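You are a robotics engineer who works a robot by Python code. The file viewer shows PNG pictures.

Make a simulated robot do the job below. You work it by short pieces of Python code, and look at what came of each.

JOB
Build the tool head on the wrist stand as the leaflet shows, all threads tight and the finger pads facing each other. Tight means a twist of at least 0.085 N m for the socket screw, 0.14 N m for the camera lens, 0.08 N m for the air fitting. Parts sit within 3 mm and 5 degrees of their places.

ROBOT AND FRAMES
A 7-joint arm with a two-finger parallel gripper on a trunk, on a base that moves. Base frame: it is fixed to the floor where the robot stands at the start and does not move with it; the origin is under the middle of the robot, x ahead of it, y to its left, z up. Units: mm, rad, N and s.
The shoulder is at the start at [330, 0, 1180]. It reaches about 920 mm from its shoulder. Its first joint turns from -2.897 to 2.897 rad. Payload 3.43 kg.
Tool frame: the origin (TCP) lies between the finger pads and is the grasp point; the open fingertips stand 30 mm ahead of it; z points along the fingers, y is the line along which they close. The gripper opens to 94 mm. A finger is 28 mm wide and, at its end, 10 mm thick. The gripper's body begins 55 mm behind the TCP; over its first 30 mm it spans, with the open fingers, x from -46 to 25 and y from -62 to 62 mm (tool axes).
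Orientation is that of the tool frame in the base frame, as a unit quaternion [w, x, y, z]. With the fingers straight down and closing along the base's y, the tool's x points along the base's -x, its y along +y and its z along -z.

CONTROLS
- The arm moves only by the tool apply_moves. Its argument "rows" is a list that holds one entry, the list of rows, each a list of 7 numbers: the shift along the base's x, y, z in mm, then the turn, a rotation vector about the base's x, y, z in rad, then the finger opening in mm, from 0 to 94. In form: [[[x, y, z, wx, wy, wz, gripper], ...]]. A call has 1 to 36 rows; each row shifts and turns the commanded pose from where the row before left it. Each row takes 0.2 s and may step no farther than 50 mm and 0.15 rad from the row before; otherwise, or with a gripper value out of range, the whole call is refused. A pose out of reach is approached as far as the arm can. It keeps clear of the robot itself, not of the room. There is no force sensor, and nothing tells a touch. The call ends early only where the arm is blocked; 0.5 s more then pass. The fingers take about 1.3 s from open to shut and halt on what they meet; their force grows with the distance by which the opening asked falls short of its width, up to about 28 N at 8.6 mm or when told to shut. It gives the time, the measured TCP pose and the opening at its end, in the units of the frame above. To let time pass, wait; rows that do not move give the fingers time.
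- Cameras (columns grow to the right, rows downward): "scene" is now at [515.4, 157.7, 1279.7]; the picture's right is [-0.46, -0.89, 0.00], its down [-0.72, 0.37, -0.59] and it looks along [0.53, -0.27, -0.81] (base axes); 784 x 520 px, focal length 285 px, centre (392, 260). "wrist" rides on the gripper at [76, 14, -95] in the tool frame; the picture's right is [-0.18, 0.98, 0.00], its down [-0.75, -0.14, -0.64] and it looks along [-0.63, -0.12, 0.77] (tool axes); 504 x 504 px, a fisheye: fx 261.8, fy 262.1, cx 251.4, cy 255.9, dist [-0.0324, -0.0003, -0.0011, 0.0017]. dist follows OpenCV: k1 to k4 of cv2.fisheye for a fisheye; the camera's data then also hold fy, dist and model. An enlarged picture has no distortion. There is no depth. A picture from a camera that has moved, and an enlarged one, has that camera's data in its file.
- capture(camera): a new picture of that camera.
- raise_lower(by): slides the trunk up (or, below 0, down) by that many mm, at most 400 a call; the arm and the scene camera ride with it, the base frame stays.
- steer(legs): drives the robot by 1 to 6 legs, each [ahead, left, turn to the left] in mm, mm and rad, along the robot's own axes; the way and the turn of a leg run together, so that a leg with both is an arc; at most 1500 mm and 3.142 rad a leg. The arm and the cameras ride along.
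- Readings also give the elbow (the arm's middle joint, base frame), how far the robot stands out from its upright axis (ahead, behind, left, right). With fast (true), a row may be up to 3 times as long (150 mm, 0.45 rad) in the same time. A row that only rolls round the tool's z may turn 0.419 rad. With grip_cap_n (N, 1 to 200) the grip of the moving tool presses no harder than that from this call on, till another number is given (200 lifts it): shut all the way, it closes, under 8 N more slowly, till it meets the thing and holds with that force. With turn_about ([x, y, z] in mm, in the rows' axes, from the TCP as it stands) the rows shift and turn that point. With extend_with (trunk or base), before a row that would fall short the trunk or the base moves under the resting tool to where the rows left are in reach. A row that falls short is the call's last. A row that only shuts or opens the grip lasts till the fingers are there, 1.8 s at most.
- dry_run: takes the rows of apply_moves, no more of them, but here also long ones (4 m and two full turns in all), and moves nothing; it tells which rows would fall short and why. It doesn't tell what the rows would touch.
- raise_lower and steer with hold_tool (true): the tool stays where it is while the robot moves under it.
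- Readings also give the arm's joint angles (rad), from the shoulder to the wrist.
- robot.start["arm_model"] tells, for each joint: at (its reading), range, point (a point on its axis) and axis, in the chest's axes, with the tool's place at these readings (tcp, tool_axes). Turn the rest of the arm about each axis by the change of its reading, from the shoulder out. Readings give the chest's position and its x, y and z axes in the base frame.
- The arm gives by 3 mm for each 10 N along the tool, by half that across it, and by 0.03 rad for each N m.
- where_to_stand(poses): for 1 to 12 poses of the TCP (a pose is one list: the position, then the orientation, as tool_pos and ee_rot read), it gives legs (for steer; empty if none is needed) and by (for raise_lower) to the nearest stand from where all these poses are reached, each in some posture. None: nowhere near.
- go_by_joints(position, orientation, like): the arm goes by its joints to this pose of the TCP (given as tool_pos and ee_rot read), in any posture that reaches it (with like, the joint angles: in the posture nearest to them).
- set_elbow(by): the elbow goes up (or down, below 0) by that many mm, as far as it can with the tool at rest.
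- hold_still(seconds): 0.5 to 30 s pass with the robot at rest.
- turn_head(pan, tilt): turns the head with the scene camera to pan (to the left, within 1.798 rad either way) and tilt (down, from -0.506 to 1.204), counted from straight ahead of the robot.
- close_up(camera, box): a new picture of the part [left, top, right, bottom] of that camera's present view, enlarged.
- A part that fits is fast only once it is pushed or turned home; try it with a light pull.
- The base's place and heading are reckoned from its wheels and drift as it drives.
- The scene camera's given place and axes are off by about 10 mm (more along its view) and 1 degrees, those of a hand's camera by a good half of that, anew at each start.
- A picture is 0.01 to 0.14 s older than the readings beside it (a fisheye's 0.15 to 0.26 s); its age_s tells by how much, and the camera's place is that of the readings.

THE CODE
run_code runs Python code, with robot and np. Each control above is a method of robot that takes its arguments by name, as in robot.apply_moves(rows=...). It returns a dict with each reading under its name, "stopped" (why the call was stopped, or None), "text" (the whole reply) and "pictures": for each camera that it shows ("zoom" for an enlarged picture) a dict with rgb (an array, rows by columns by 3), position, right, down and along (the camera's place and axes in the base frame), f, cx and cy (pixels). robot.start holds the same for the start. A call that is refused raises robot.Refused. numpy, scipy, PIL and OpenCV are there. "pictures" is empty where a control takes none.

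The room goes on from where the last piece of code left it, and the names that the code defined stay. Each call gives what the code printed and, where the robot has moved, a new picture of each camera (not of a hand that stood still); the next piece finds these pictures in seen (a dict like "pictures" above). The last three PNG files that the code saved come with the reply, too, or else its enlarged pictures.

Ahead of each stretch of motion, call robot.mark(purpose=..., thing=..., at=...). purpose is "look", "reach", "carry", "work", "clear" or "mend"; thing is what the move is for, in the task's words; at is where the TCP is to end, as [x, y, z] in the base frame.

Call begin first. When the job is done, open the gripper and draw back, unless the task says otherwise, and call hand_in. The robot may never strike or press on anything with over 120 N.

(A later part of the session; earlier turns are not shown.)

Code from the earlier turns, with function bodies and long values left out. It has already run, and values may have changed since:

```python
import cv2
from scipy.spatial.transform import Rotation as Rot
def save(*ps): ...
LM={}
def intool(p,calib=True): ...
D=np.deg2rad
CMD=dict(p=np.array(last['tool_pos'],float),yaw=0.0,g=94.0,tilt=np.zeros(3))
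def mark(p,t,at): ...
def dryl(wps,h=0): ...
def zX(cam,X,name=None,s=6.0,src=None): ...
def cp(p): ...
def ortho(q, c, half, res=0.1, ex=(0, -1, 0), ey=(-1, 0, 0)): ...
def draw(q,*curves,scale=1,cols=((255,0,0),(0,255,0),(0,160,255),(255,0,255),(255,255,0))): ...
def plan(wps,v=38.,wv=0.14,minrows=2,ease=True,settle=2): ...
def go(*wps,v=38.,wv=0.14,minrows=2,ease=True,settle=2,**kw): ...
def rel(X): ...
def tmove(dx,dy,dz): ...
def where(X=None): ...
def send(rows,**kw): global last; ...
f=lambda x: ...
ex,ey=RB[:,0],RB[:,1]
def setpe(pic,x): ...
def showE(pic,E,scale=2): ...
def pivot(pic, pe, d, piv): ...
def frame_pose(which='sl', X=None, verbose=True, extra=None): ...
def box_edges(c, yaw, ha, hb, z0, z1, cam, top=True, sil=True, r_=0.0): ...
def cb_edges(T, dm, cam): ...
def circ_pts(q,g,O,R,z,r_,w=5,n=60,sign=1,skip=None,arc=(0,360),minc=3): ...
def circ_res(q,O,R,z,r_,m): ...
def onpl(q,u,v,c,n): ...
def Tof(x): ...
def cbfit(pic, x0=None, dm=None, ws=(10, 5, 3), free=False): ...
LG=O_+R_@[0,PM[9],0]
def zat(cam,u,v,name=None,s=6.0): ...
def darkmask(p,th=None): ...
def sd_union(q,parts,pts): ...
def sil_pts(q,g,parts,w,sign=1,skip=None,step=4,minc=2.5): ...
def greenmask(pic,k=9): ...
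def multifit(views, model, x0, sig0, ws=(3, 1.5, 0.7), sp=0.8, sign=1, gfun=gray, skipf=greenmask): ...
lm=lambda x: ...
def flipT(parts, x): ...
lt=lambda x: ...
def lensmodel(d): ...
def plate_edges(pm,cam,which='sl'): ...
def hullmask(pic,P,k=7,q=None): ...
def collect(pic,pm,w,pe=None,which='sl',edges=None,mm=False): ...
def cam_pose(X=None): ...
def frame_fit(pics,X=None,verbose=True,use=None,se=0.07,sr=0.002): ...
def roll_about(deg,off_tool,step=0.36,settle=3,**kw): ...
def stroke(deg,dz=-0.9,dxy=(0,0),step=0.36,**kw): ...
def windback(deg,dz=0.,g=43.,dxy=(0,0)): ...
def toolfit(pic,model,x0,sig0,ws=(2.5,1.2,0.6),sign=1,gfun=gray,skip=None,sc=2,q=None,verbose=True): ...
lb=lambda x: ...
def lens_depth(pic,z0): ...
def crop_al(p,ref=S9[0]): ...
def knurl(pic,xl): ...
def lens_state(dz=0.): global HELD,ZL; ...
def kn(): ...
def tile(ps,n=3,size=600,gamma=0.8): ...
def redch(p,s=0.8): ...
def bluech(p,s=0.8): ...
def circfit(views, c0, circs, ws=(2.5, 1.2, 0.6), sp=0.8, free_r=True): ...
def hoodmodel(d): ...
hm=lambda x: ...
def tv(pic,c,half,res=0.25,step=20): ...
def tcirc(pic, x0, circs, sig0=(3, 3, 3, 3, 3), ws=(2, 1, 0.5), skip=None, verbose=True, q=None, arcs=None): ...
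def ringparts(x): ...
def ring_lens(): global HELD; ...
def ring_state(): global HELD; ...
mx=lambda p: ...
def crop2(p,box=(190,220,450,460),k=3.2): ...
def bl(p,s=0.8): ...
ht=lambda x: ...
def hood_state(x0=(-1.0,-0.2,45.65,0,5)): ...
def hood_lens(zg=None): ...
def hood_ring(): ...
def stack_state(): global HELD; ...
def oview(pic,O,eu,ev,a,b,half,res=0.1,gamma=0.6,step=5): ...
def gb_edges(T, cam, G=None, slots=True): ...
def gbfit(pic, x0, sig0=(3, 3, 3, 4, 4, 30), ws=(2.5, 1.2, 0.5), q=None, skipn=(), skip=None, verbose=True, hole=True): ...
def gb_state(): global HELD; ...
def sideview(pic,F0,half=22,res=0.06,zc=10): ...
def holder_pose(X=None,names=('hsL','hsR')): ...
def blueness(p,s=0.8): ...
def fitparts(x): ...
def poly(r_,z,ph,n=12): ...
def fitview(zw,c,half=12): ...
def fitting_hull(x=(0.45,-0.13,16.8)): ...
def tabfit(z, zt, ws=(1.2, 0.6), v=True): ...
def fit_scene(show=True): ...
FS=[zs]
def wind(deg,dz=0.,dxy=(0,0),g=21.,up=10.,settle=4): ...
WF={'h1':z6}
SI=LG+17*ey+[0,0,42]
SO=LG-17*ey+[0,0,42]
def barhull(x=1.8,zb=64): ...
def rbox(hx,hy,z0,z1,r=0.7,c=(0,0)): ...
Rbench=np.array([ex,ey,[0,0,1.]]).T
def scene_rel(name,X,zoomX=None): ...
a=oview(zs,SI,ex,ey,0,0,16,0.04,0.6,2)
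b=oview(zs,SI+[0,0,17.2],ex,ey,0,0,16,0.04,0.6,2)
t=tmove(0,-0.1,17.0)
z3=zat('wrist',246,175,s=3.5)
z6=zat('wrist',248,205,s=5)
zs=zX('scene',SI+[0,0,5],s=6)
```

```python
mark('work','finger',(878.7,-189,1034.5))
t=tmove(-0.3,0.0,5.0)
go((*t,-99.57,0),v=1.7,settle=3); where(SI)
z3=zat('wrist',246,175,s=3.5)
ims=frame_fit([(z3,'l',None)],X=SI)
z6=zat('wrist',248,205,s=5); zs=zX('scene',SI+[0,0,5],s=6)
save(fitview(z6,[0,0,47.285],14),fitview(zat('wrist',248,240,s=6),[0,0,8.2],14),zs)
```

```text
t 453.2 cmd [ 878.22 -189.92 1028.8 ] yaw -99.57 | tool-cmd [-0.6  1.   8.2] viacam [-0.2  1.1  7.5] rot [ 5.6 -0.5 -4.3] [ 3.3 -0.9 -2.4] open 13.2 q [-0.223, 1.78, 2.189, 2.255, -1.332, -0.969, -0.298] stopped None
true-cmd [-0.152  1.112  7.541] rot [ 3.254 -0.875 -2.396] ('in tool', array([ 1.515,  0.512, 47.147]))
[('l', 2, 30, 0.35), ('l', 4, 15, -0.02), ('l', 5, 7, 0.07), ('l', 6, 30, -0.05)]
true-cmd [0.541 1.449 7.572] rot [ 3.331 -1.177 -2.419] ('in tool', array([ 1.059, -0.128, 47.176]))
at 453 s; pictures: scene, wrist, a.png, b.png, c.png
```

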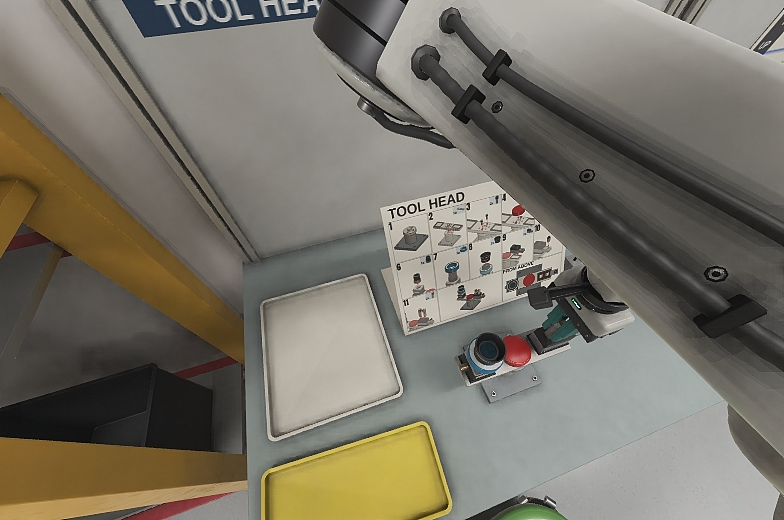

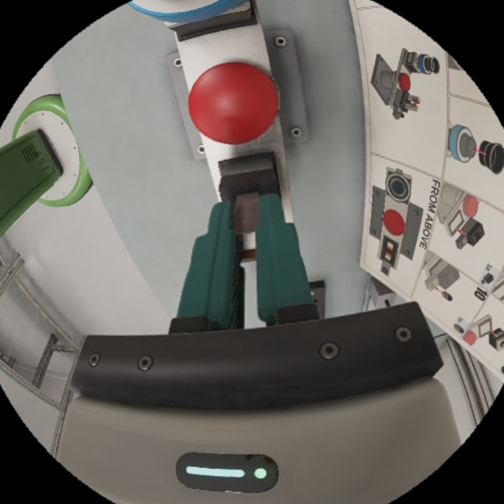

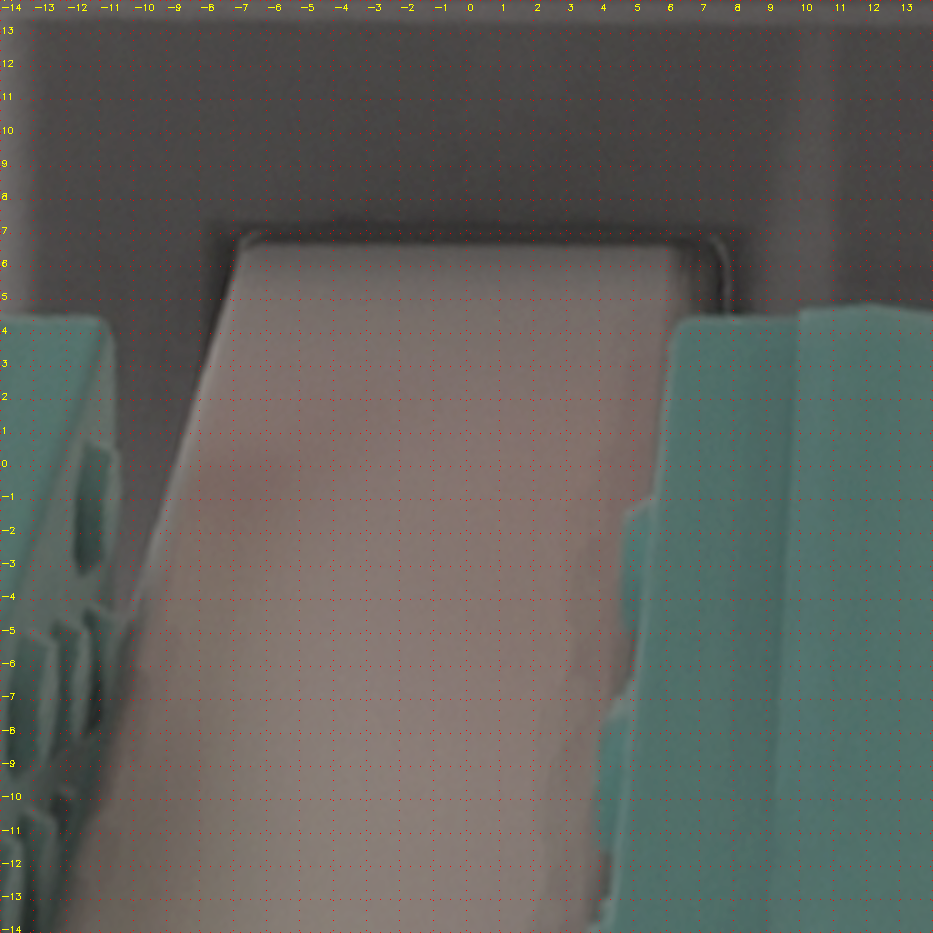

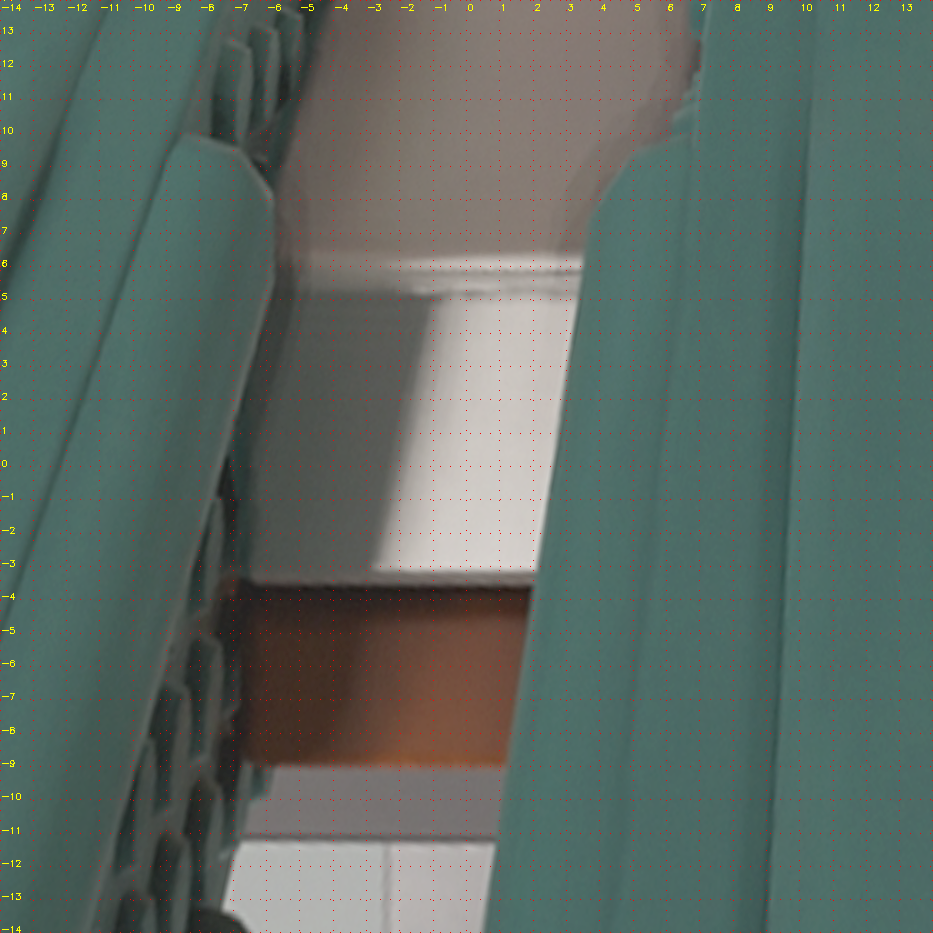

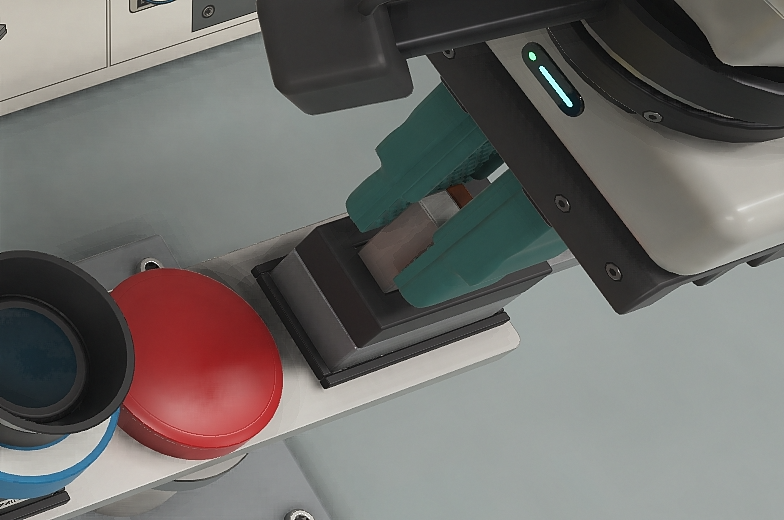

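```python
WF['p1']=z6; WF['p1s']=zs; ref3=z3
p=CMD['p']; go((p[0],p[1],1037.5,-99.57,0),v=3,settle=4); where(SI)
z3=zat('wrist',246,175,s=3.5)
ims=frame_fit([(z3,'l',None)],X=SI)
z6=zat('wrist',248,205,s=5); zs=zX('scene',SI+[0,0,5],s=6)
save(fitview(z6,[0,0,47.285],14),zs,np.hstack([ref3['rgb'],z3['rgb']]))
```

```text
t 455.1 cmd [ 878.22 -189.92 1037.5 ] yaw -99.57 | tool-cmd [-0.   0.8  1.7] viacam [1.4 2.4 0.3] rot [-1.1  4.3 -1.5] [-1.7  4.8 -0.8] open 13.2 q [-0.236, 1.784, 2.183, 2.258, -1.339, -0.963, -0.288] stopped None
true-cmd [1.427 2.402 0.349] rot [-1.667  4.752 -0.829] ('in tool', array([ 0.254, -0.598, 48.652]))
[('l', 2, 30, 0.06), ('l', 4, 16, -0.02), ('l', 5, 4, 0.06), ('l', 6, 30, -0.36)]
true-cmd [1.374 2.071 0.979] rot [-2.006  4.919 -0.845] ('in tool', array([ 0.609, -0.593, 49.281]))
at 455 s; pictures: scene, wrist, a.png, b.png, c.png
```

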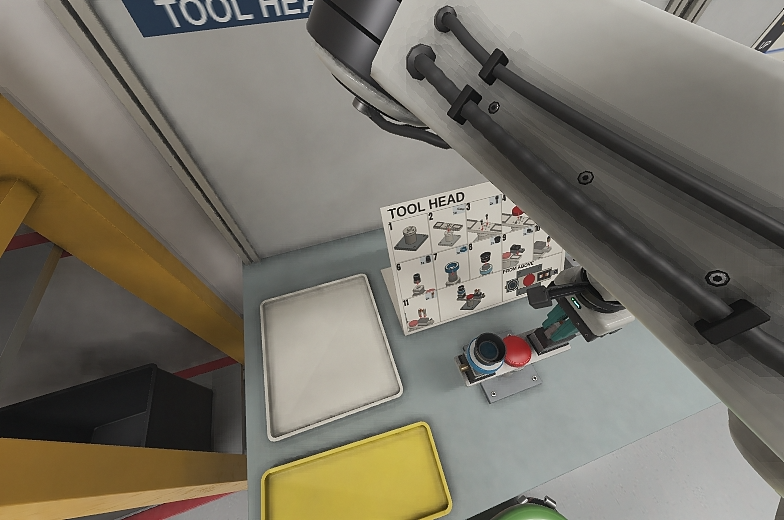

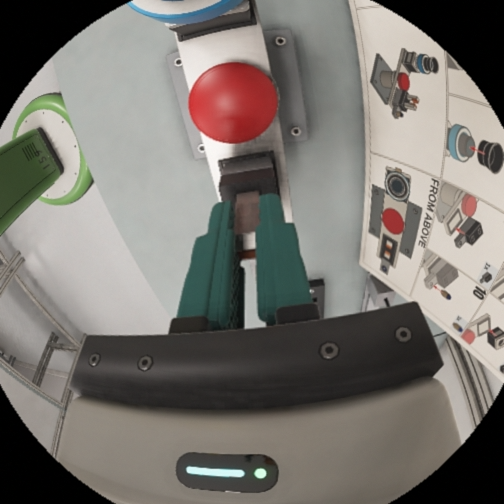

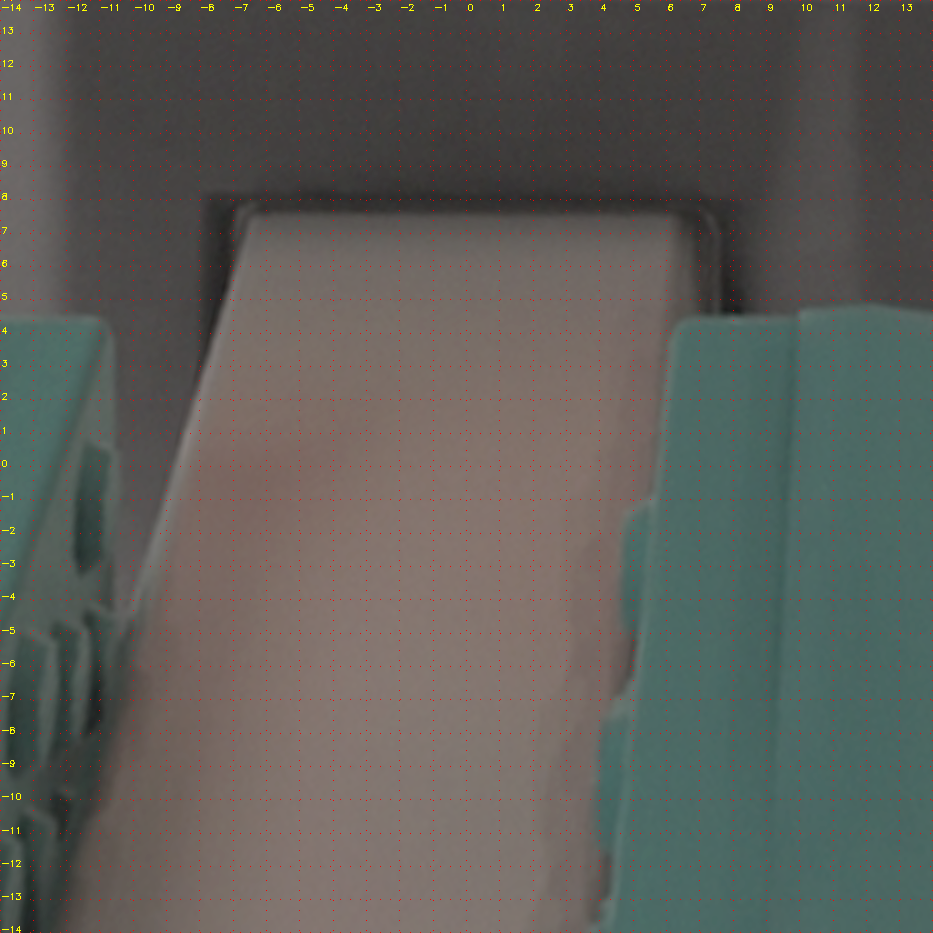

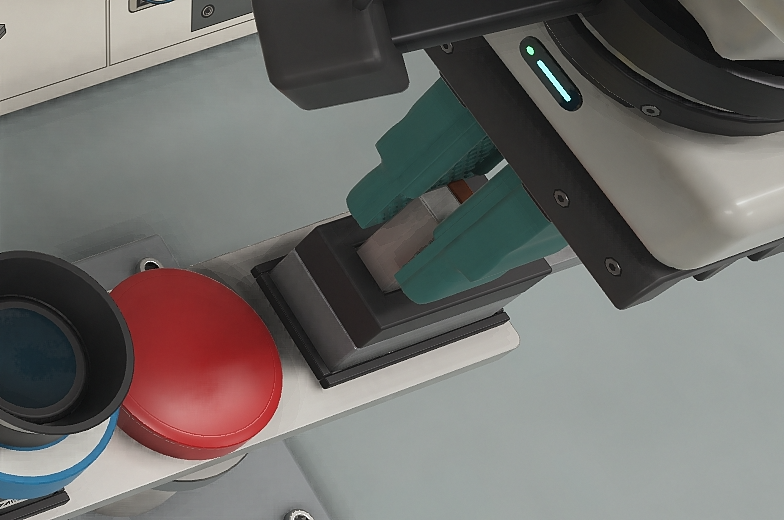

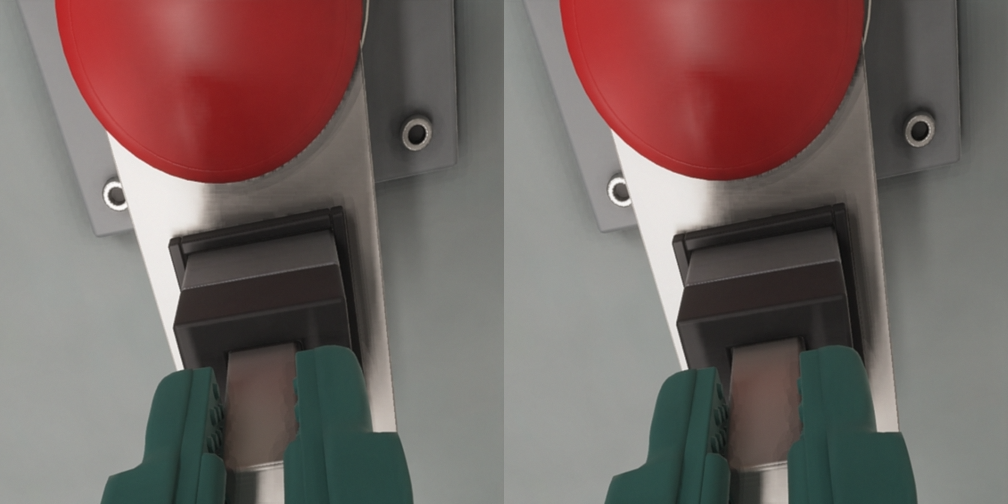

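```python
def stretch(im,lo=None,hi=None):
    a=im.astype(float); g=a.mean(2); lo=np.percentile(g,1) if lo is None else lo; hi=np.percentile(g,45) if hi is None else hi
    return (np.clip((a-lo)/(hi-lo),0,1)*255).astype(np.uint8)
ims=[]
for X in (SI,SO):
    acc=0
    for p in FS:
        q=cp(p); xg,_=gbfit(p,[*LG,0,0,D(-99.57)*1000],sig0=(2,2,0.2,1,1,3),ws=(2.0,1.0,0.6),q=q,hole=False,skipn=('tabE','tab+1','tab-1'),verbose=False)
        Rb=Rot.from_rotvec(xg[3:6]/1000).as_matrix(); h=xg[:3]+Rb@[-17 if X is SI else 17,0,42]
        acc=acc+ortho(q,h,10,0.025,ex=Rb[:,1],ey=Rb[:,0]).astype(float)/len(FS)
    c=Rbench.T@(q['position']-h); print('camera rel slot',c)
    im=stretch(cv2.GaussianBlur(acc,(0,0),3)); n=im.shape[0]
    for t in range(-10,10,1):
        x=int(t/0.025+n/2); im[::10,x]=(255,0,0); im[x,::10]=(255,0,0); cv2.putText(im,str(t),(x+1,10),0,0.35,(255,255,0),1); cv2.putText(im,str(-t),(1,x),0,0.35,(255,255,0),1)
    ims.append(im)
w=ortho(intool(WF['i1']),[1.8,0.6,77.3],10,0.025,ex=(0,1,0),ey=(-1,0,0)); im=stretch(cv2.GaussianBlur(w.astype(float),(0,0),3),hi=70)
for t in range(-10,10,1):
    x=int(t/0.025+n/2); im[::10,x]=(255,0,0); im[x,::10]=(255,0,0); cv2.putText(im,str(t),(x+1,10),0,0.35,(255,255,0),1); cv2.putText(im,str(-t),(1,x),0,0.35,(255,255,0),1)
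save(np.hstack(ims),im,zat('wrist',400,105,s=6))
```

```text
camera rel slot [-96.247 321.003 500.872]
camera rel slot [-95.883 355.001 500.875]
at 455 s; pictures: a.png, b.png, c.png
```

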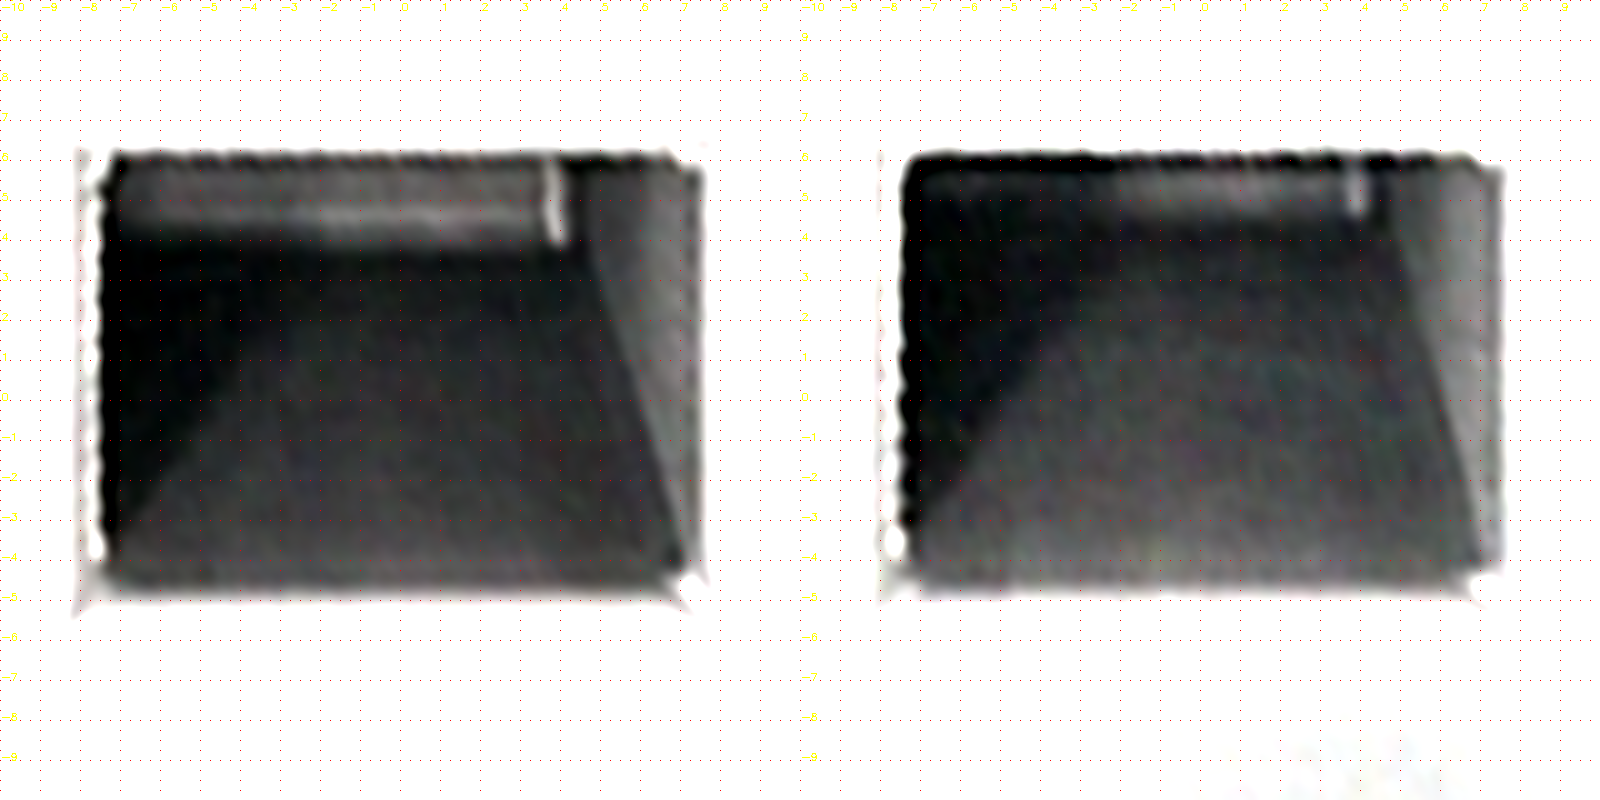

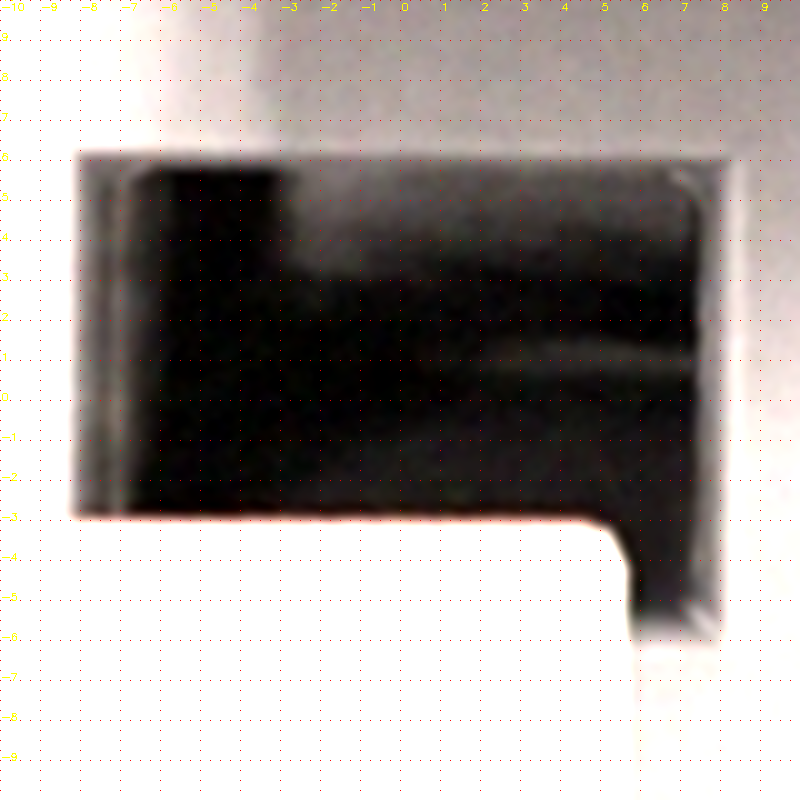

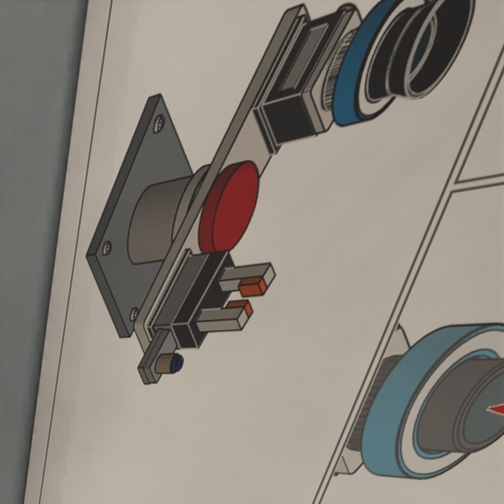

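```python
mark('mend','finger',(878.7,-189,1036.4))
go((878.4,-189.05,1034.5,-99.57,0),(878.4,-189.05,1027.8,-99.57,0),v=2.2,settle=3); where(SI)
z3=zat('wrist',246,175,s=3.5); ims=frame_fit([(z3,'l',None)],X=SI); ref3=z3
z6=zat('wrist',248,205,s=5); WF['p2']=z6; a=fitview(z6,[0,0,47.285],14); at=fitview(zat('wrist',248,240,s=6),[0,0,8.2],14)
go((878.4,-189.05,1036.3,-99.57,0),v=2.0,settle=4); where(SI)
z3=zat('wrist',246,175,s=3.5); ims=frame_fit([(z3,'l',None)],X=SI)
z6=zat('wrist',248,205,s=5); b=fitview(z6,[0,0,47.285],14); bt=fitview(zat('wrist',248,240,s=6),[0,0,8.2],14)
save(np.hstack([a[:500],b[:500]]),np.hstack([at[200:850],bt[200:850]]))
```

```text
t 457.2 cmd [ 878.4  -189.05 1027.8 ] yaw -99.57 | tool-cmd [-2.2  0.9  9. ] viacam [0.5 1.  8.6] rot [-1.3  1.5 -1.5] [-1.9  0.3 -1.1] open 13.2 q [-0.223, 1.78, 2.196, 2.253, -1.325, -0.956, -0.298] stopped None
true-cmd [0.55  1.018 8.647] rot [-1.893  0.338 -1.109] ('in tool', array([ 0.851, -0.206, 47.245]))
[('l', 2, 30, 0.36), ('l', 4, 15, -0.0), ('l', 5, 6, 0.04), ('l', 6, 30, -0.05)]
true-cmd [0.502 1.043 8.697] rot [-1.972  0.369 -1.342] ('in tool', array([ 0.839, -0.154, 47.296]))
t 459.9 cmd [ 878.4  -189.05 1036.3 ] yaw -99.57 | tool-cmd [-2.1  0.7  0.7] viacam [0.7 0.9 0.3] rot [ 1.8  4.1 -1.5] [0.6 2.3 0.3] open 13.2 q [-0.223, 1.78, 2.194, 2.251, -1.33, -0.96, -0.297] stopped None
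true-cmd [0.662 0.921 0.316] rot [0.627 2.318 0.275] ('in tool', array([ 0.827, -0.219, 47.417]))
[('l', 2, 30, 0.36), ('l', 4, 14, -0.01), ('l', 5, 7, 0.05), ('l', 6, 30, -0.06)]
true-cmd [0.651 0.828 0.292] rot [0.509 2.303 0.074] ('in tool', array([ 0.925, -0.226, 47.393]))
at 460 s; pictures: scene, wrist, a.png, b.png
```

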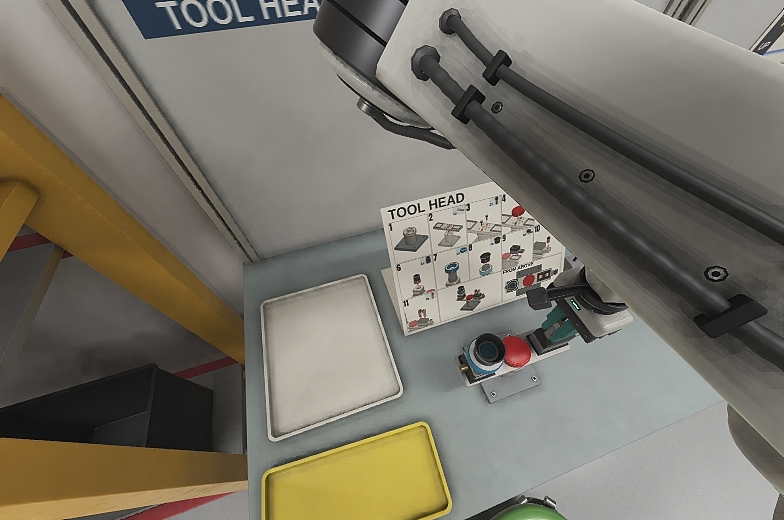

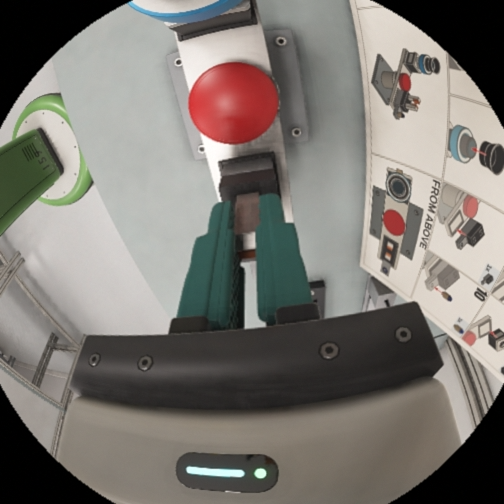

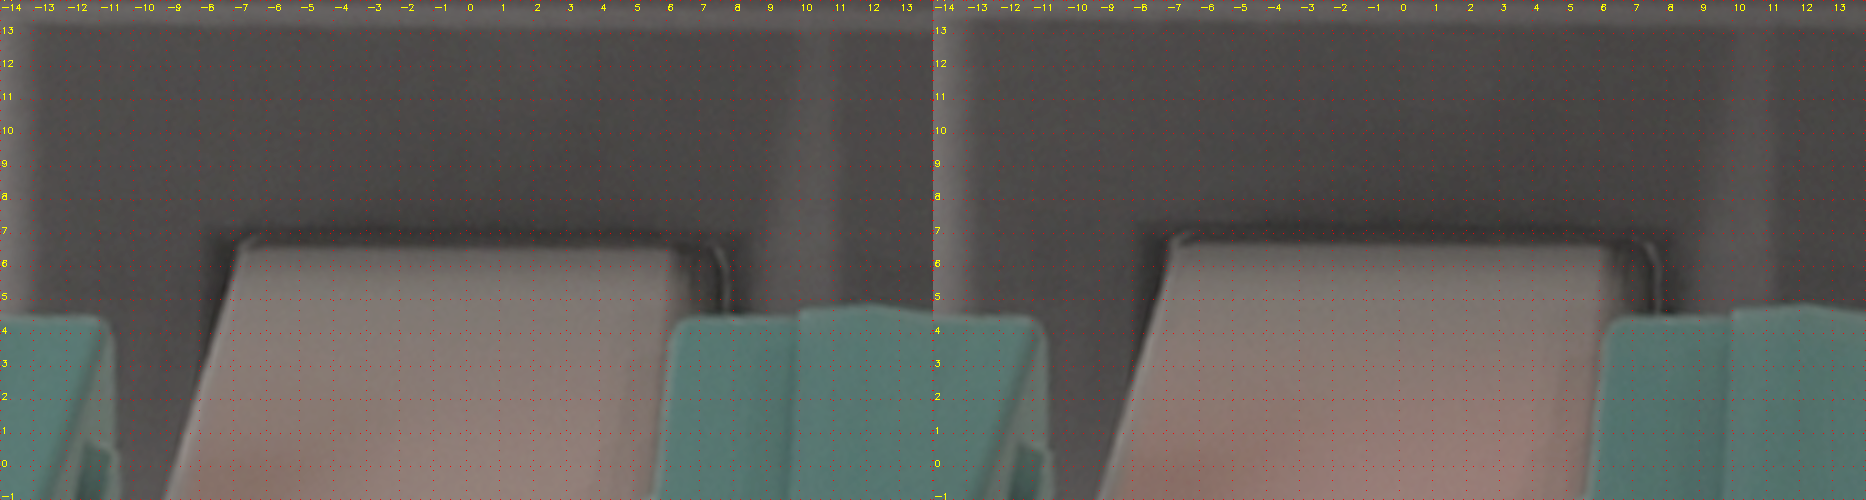

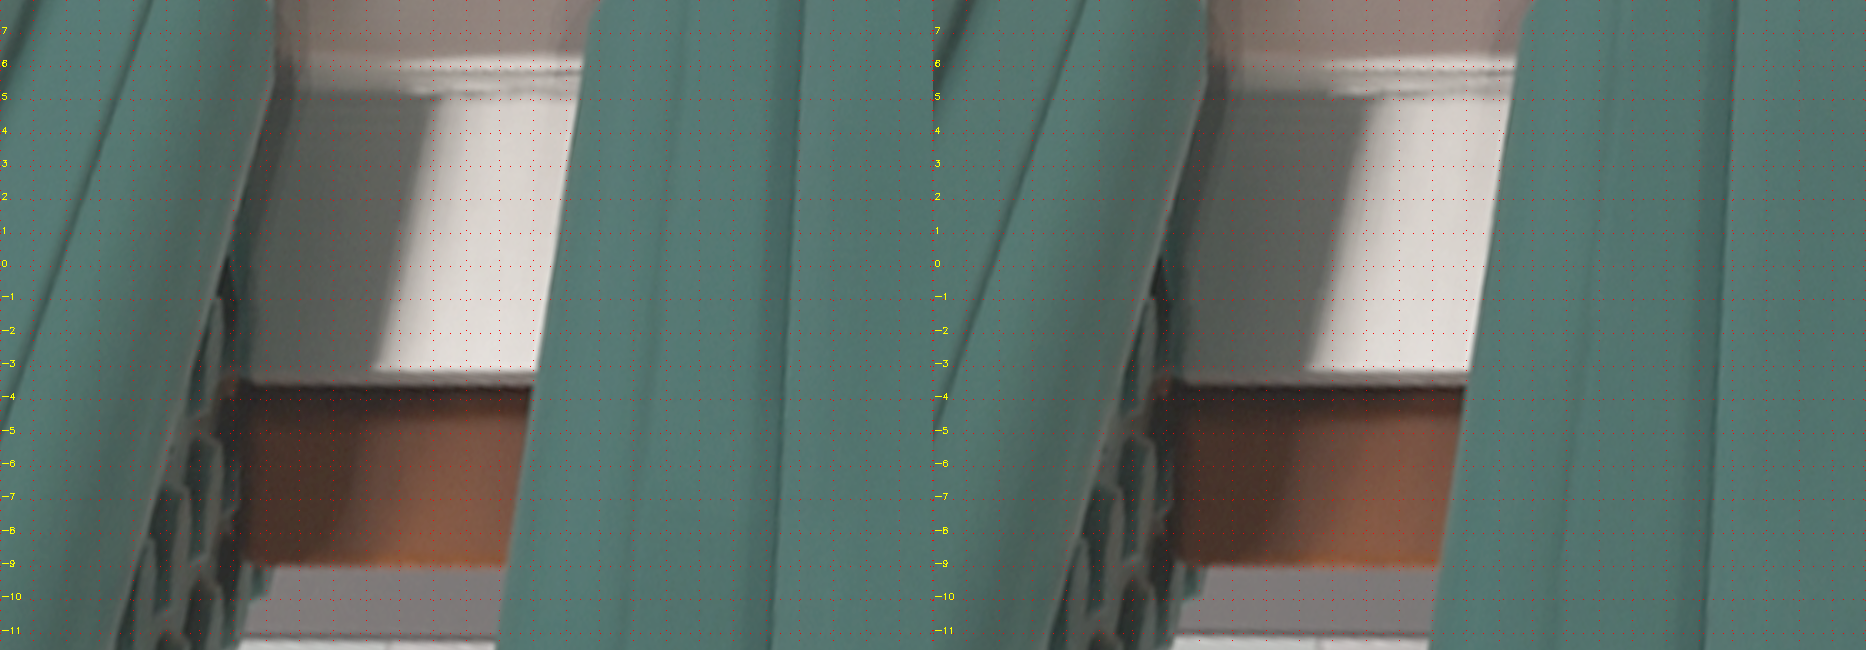

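```python
go((878.4,-189.05,1036.9,-99.57,0),v=0.3,settle=3); where(SI)
z3=zat('wrist',246,175,s=3.5); ims=frame_fit([(z3,'l',None)],X=SI)
z6=zat('wrist',248,205,s=5); c=fitview(z6,[0,0,47.285],14)
save(np.hstack([b[:500],c[:500]]))
```

```text
t 461.6 cmd [ 878.4  -189.05 1036.9 ] yaw -99.57 | tool-cmd [-1.9  0.8  0.1] viacam [ 0.9  0.9 -0.3] rot [ 1.8  4.1 -1.5] [-0.3  2.9  0.2] open 13.2 q [-0.225, 1.778, 2.194, 2.251, -1.33, -0.96, -0.295] stopped None
true-cmd [ 0.9    0.931 -0.297] rot [-0.334  2.928  0.22 ] ('in tool', array([ 0.827, -0.432, 47.403]))
[('l', 2, 30, 0.38), ('l', 4, 15, 0.01), ('l', 5, 7, 0.04), ('l', 6, 30, -0.05)]
true-cmd [ 0.871  0.904 -0.178] rot [-0.462  2.939 -0.078] ('in tool', array([ 0.864, -0.408, 47.523]))
at 462 s; pictures: scene, wrist, a.png
```

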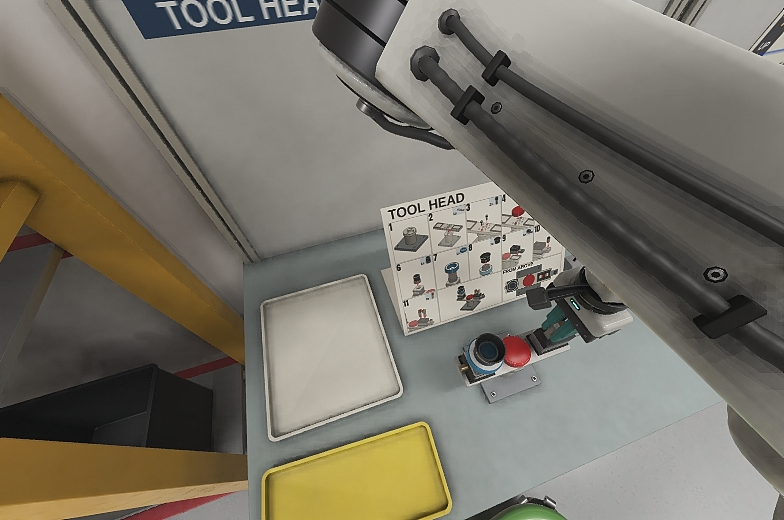

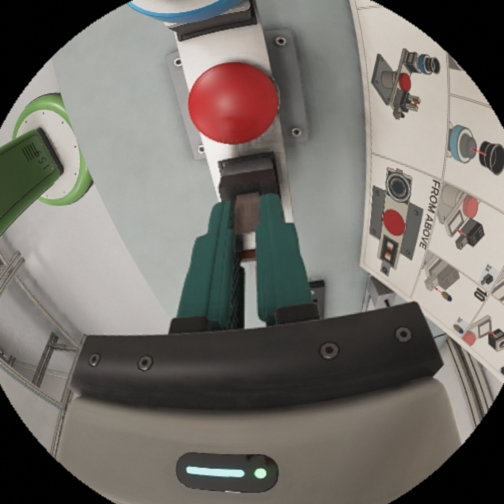

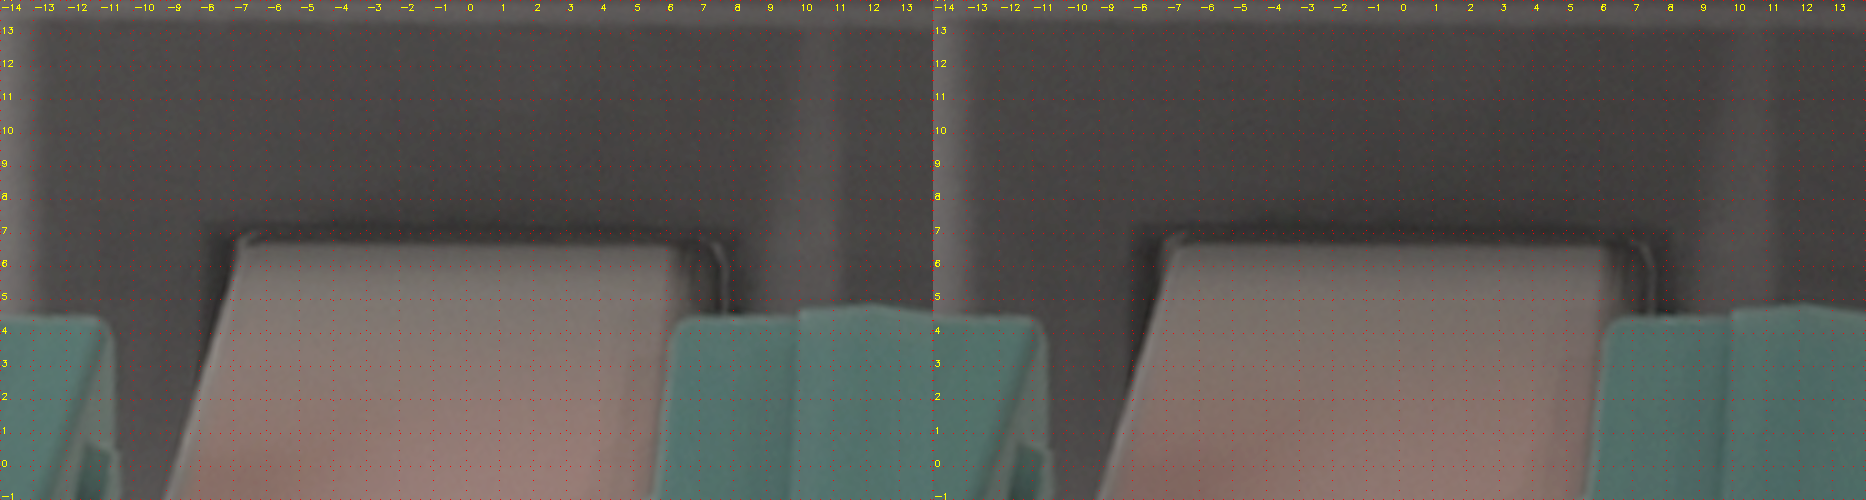

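```python
q=cp(WF['h1']); 
zs=zX('scene',LM['f2'],s=6)
p0=CMD['p'].copy(); CMD['p']=p0+[0,0,-1+5]
wps=[(p0[0],p0[1],1072,-99.57,25),(879,-260,1078,-99.57,25),(880.8,-450,1020,-99.57,25),(881.1,-485.6,965,-99.57,25),(881.1,-485.6,928.7,-99.57,25)]
rows=[[0,0,-1.,0,0,0,0.],[0,0,0,0,0,0,25.],[0,0,5.,0,0,0,25.]]+plan(wps,v=30,settle=5); CMD['p']=p0
print(dryl([w[:4] for w in wps])); print(np.round(np.cumsum(np.array(rows)[:,:3],0)+p0,1)[:24])
save(zs,draw(cp(WF['h1']),LM['f2']+np.array([a*7*ex+b*5*ey for a in(-1,1) for b in (-1,1)]),scale=1))
```

```text
(5, 'every row is in reach')
[[ 878.4 -189.  1035.9]
 [ 878.4 -189.  1035.9]
 [ 878.4 -189.  1040.9]
 [ 878.4 -189.  1051. ]
 [ 878.4 -189.2 1072.4]
 [ 878.6 -217.5 1076.7]
 [ 878.9 -246.2 1077.8]
 [ 879.1 -274.9 1077.6]
 [ 879.4 -303.4 1074.5]
 [ 879.7 -331.6 1069.2]
 [ 879.9 -359.4 1061.8]
 [ 880.2 -386.6 1052.5]
 [ 880.5 -413.  1041.3]
 [ 880.7 -438.3 1027.7]
 [ 880.9 -461.1 1010.4]
 [ 881.  -478.6  987.7]
 [ 881.1 -485.6  960.3]
 [ 881.1 -485.6  938.8]
 [ 881.1 -485.6  928.7]
 [ 881.1 -485.6  928.7]
 [ 881.1 -485.6  928.7]
 [ 881.1 -485.6  928.7]
 [ 881.1 -485.6  928.7]
 [ 881.1 -485.6  928.7]]
at 462 s; pictures: scene, wrist, a.png, b.png
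```

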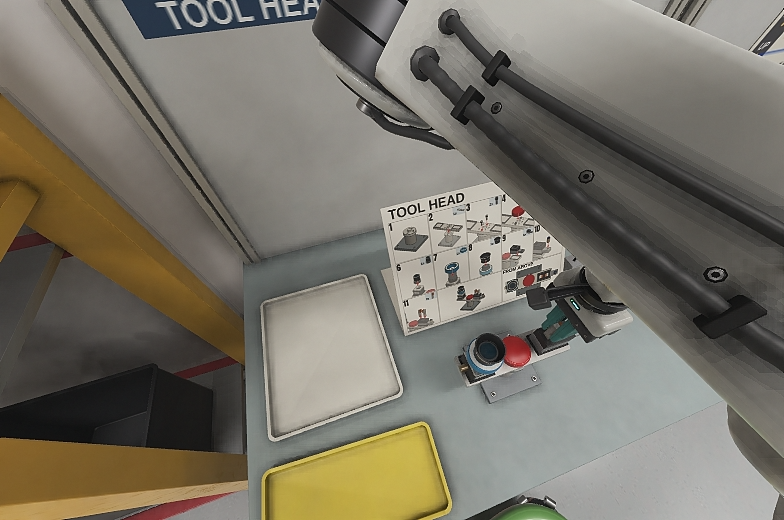

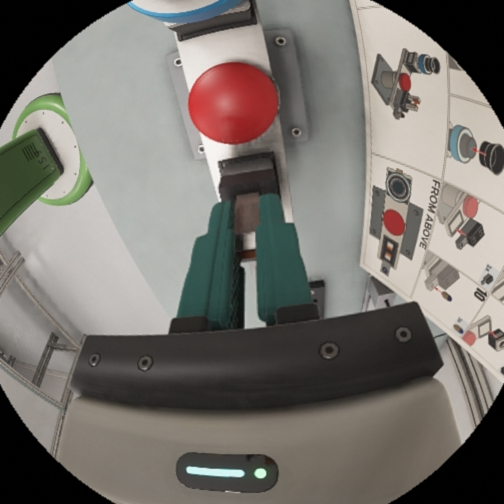

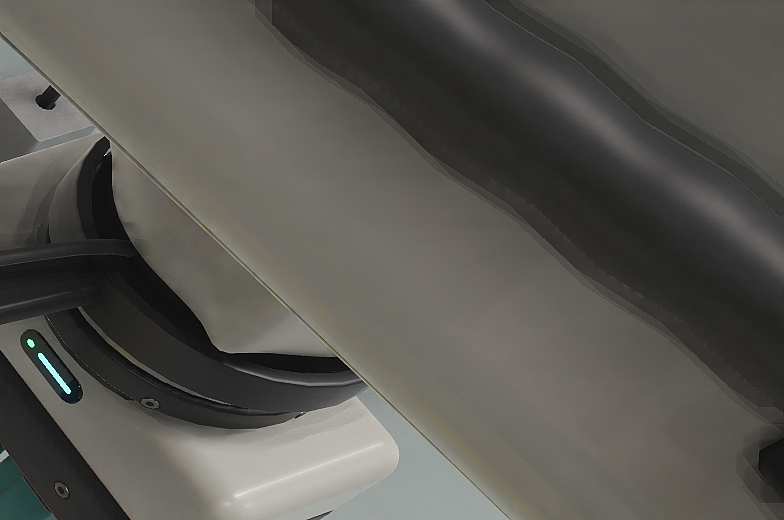

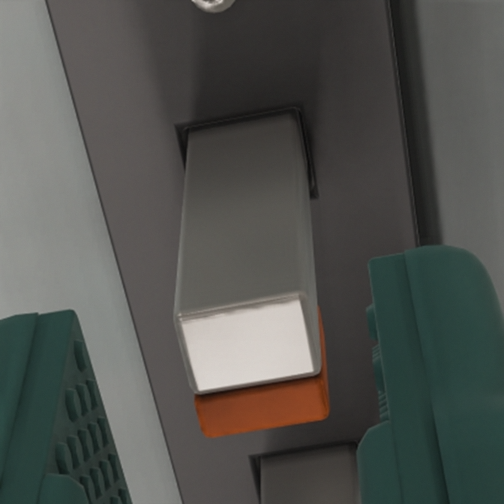

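```python
p0=CMD['p'].copy(); CMD['p']=p0+[0,0,-1+5]
wps=[(p0[0],p0[1],1070,-99.57,25),(878.7,-230,1080,-99.57,25),(880.6,-430,1025,-99.57,25),(881.0,-485.6,960,-99.57,25)]
rows=[[0,0,-1.,0,0,0,0.],[0,0,0,0,0,0,25.],[0,0,5.,0,0,0,25.]]+plan(wps,v=32,settle=4); CMD['p']=p0
mark('reach','finger',(881.8,-485.1,930))
send(rows); where(LM['f2'])
HELD=[]; holder_pose(LM['f2'])
z6=zat('wrist',251,195,s=6); WF['h2']=z6; zs=zX('scene',SI+[0,-10,10],s=6); WF['s2']=zs
save(fitview(z6,[0,0,39.2],14),fitview(z6,[0,0,39.2+44.9],14),zs)
```

```text
t 466.3 cmd [ 881.  -485.6  960. ] yaw -99.57 | tool-cmd [-0.7  2.4  0.4] viacam [ 1.8  2.5 -1.5] rot [ 1.8  4.1 -1.5] [ 1.7  3.3 -1.2] open 25.2 q [0.463, 1.466, 2.08, 1.312, -1.6, -1.052, -0.056] stopped None
true-cmd [ 1.763  2.51  -1.534] rot [ 1.676  3.271 -1.218] ('in tool', array([-2.217, -0.492, 36.867]))
hsL 0.82 [1.225 0.475 0.   ]
hsR 0.77 [1.525 1.875 0.   ]
pnp resid [-0.1 -0.1 -0.   0.2]
true-cmd [0.74  2.155 0.014] rot [ 0.291  4.486 -1.585] ('in tool', array([-1.637,  0.5  , 38.414]))
at 466 s; pictures: scene, wrist, a.png, b.png, c.png
```

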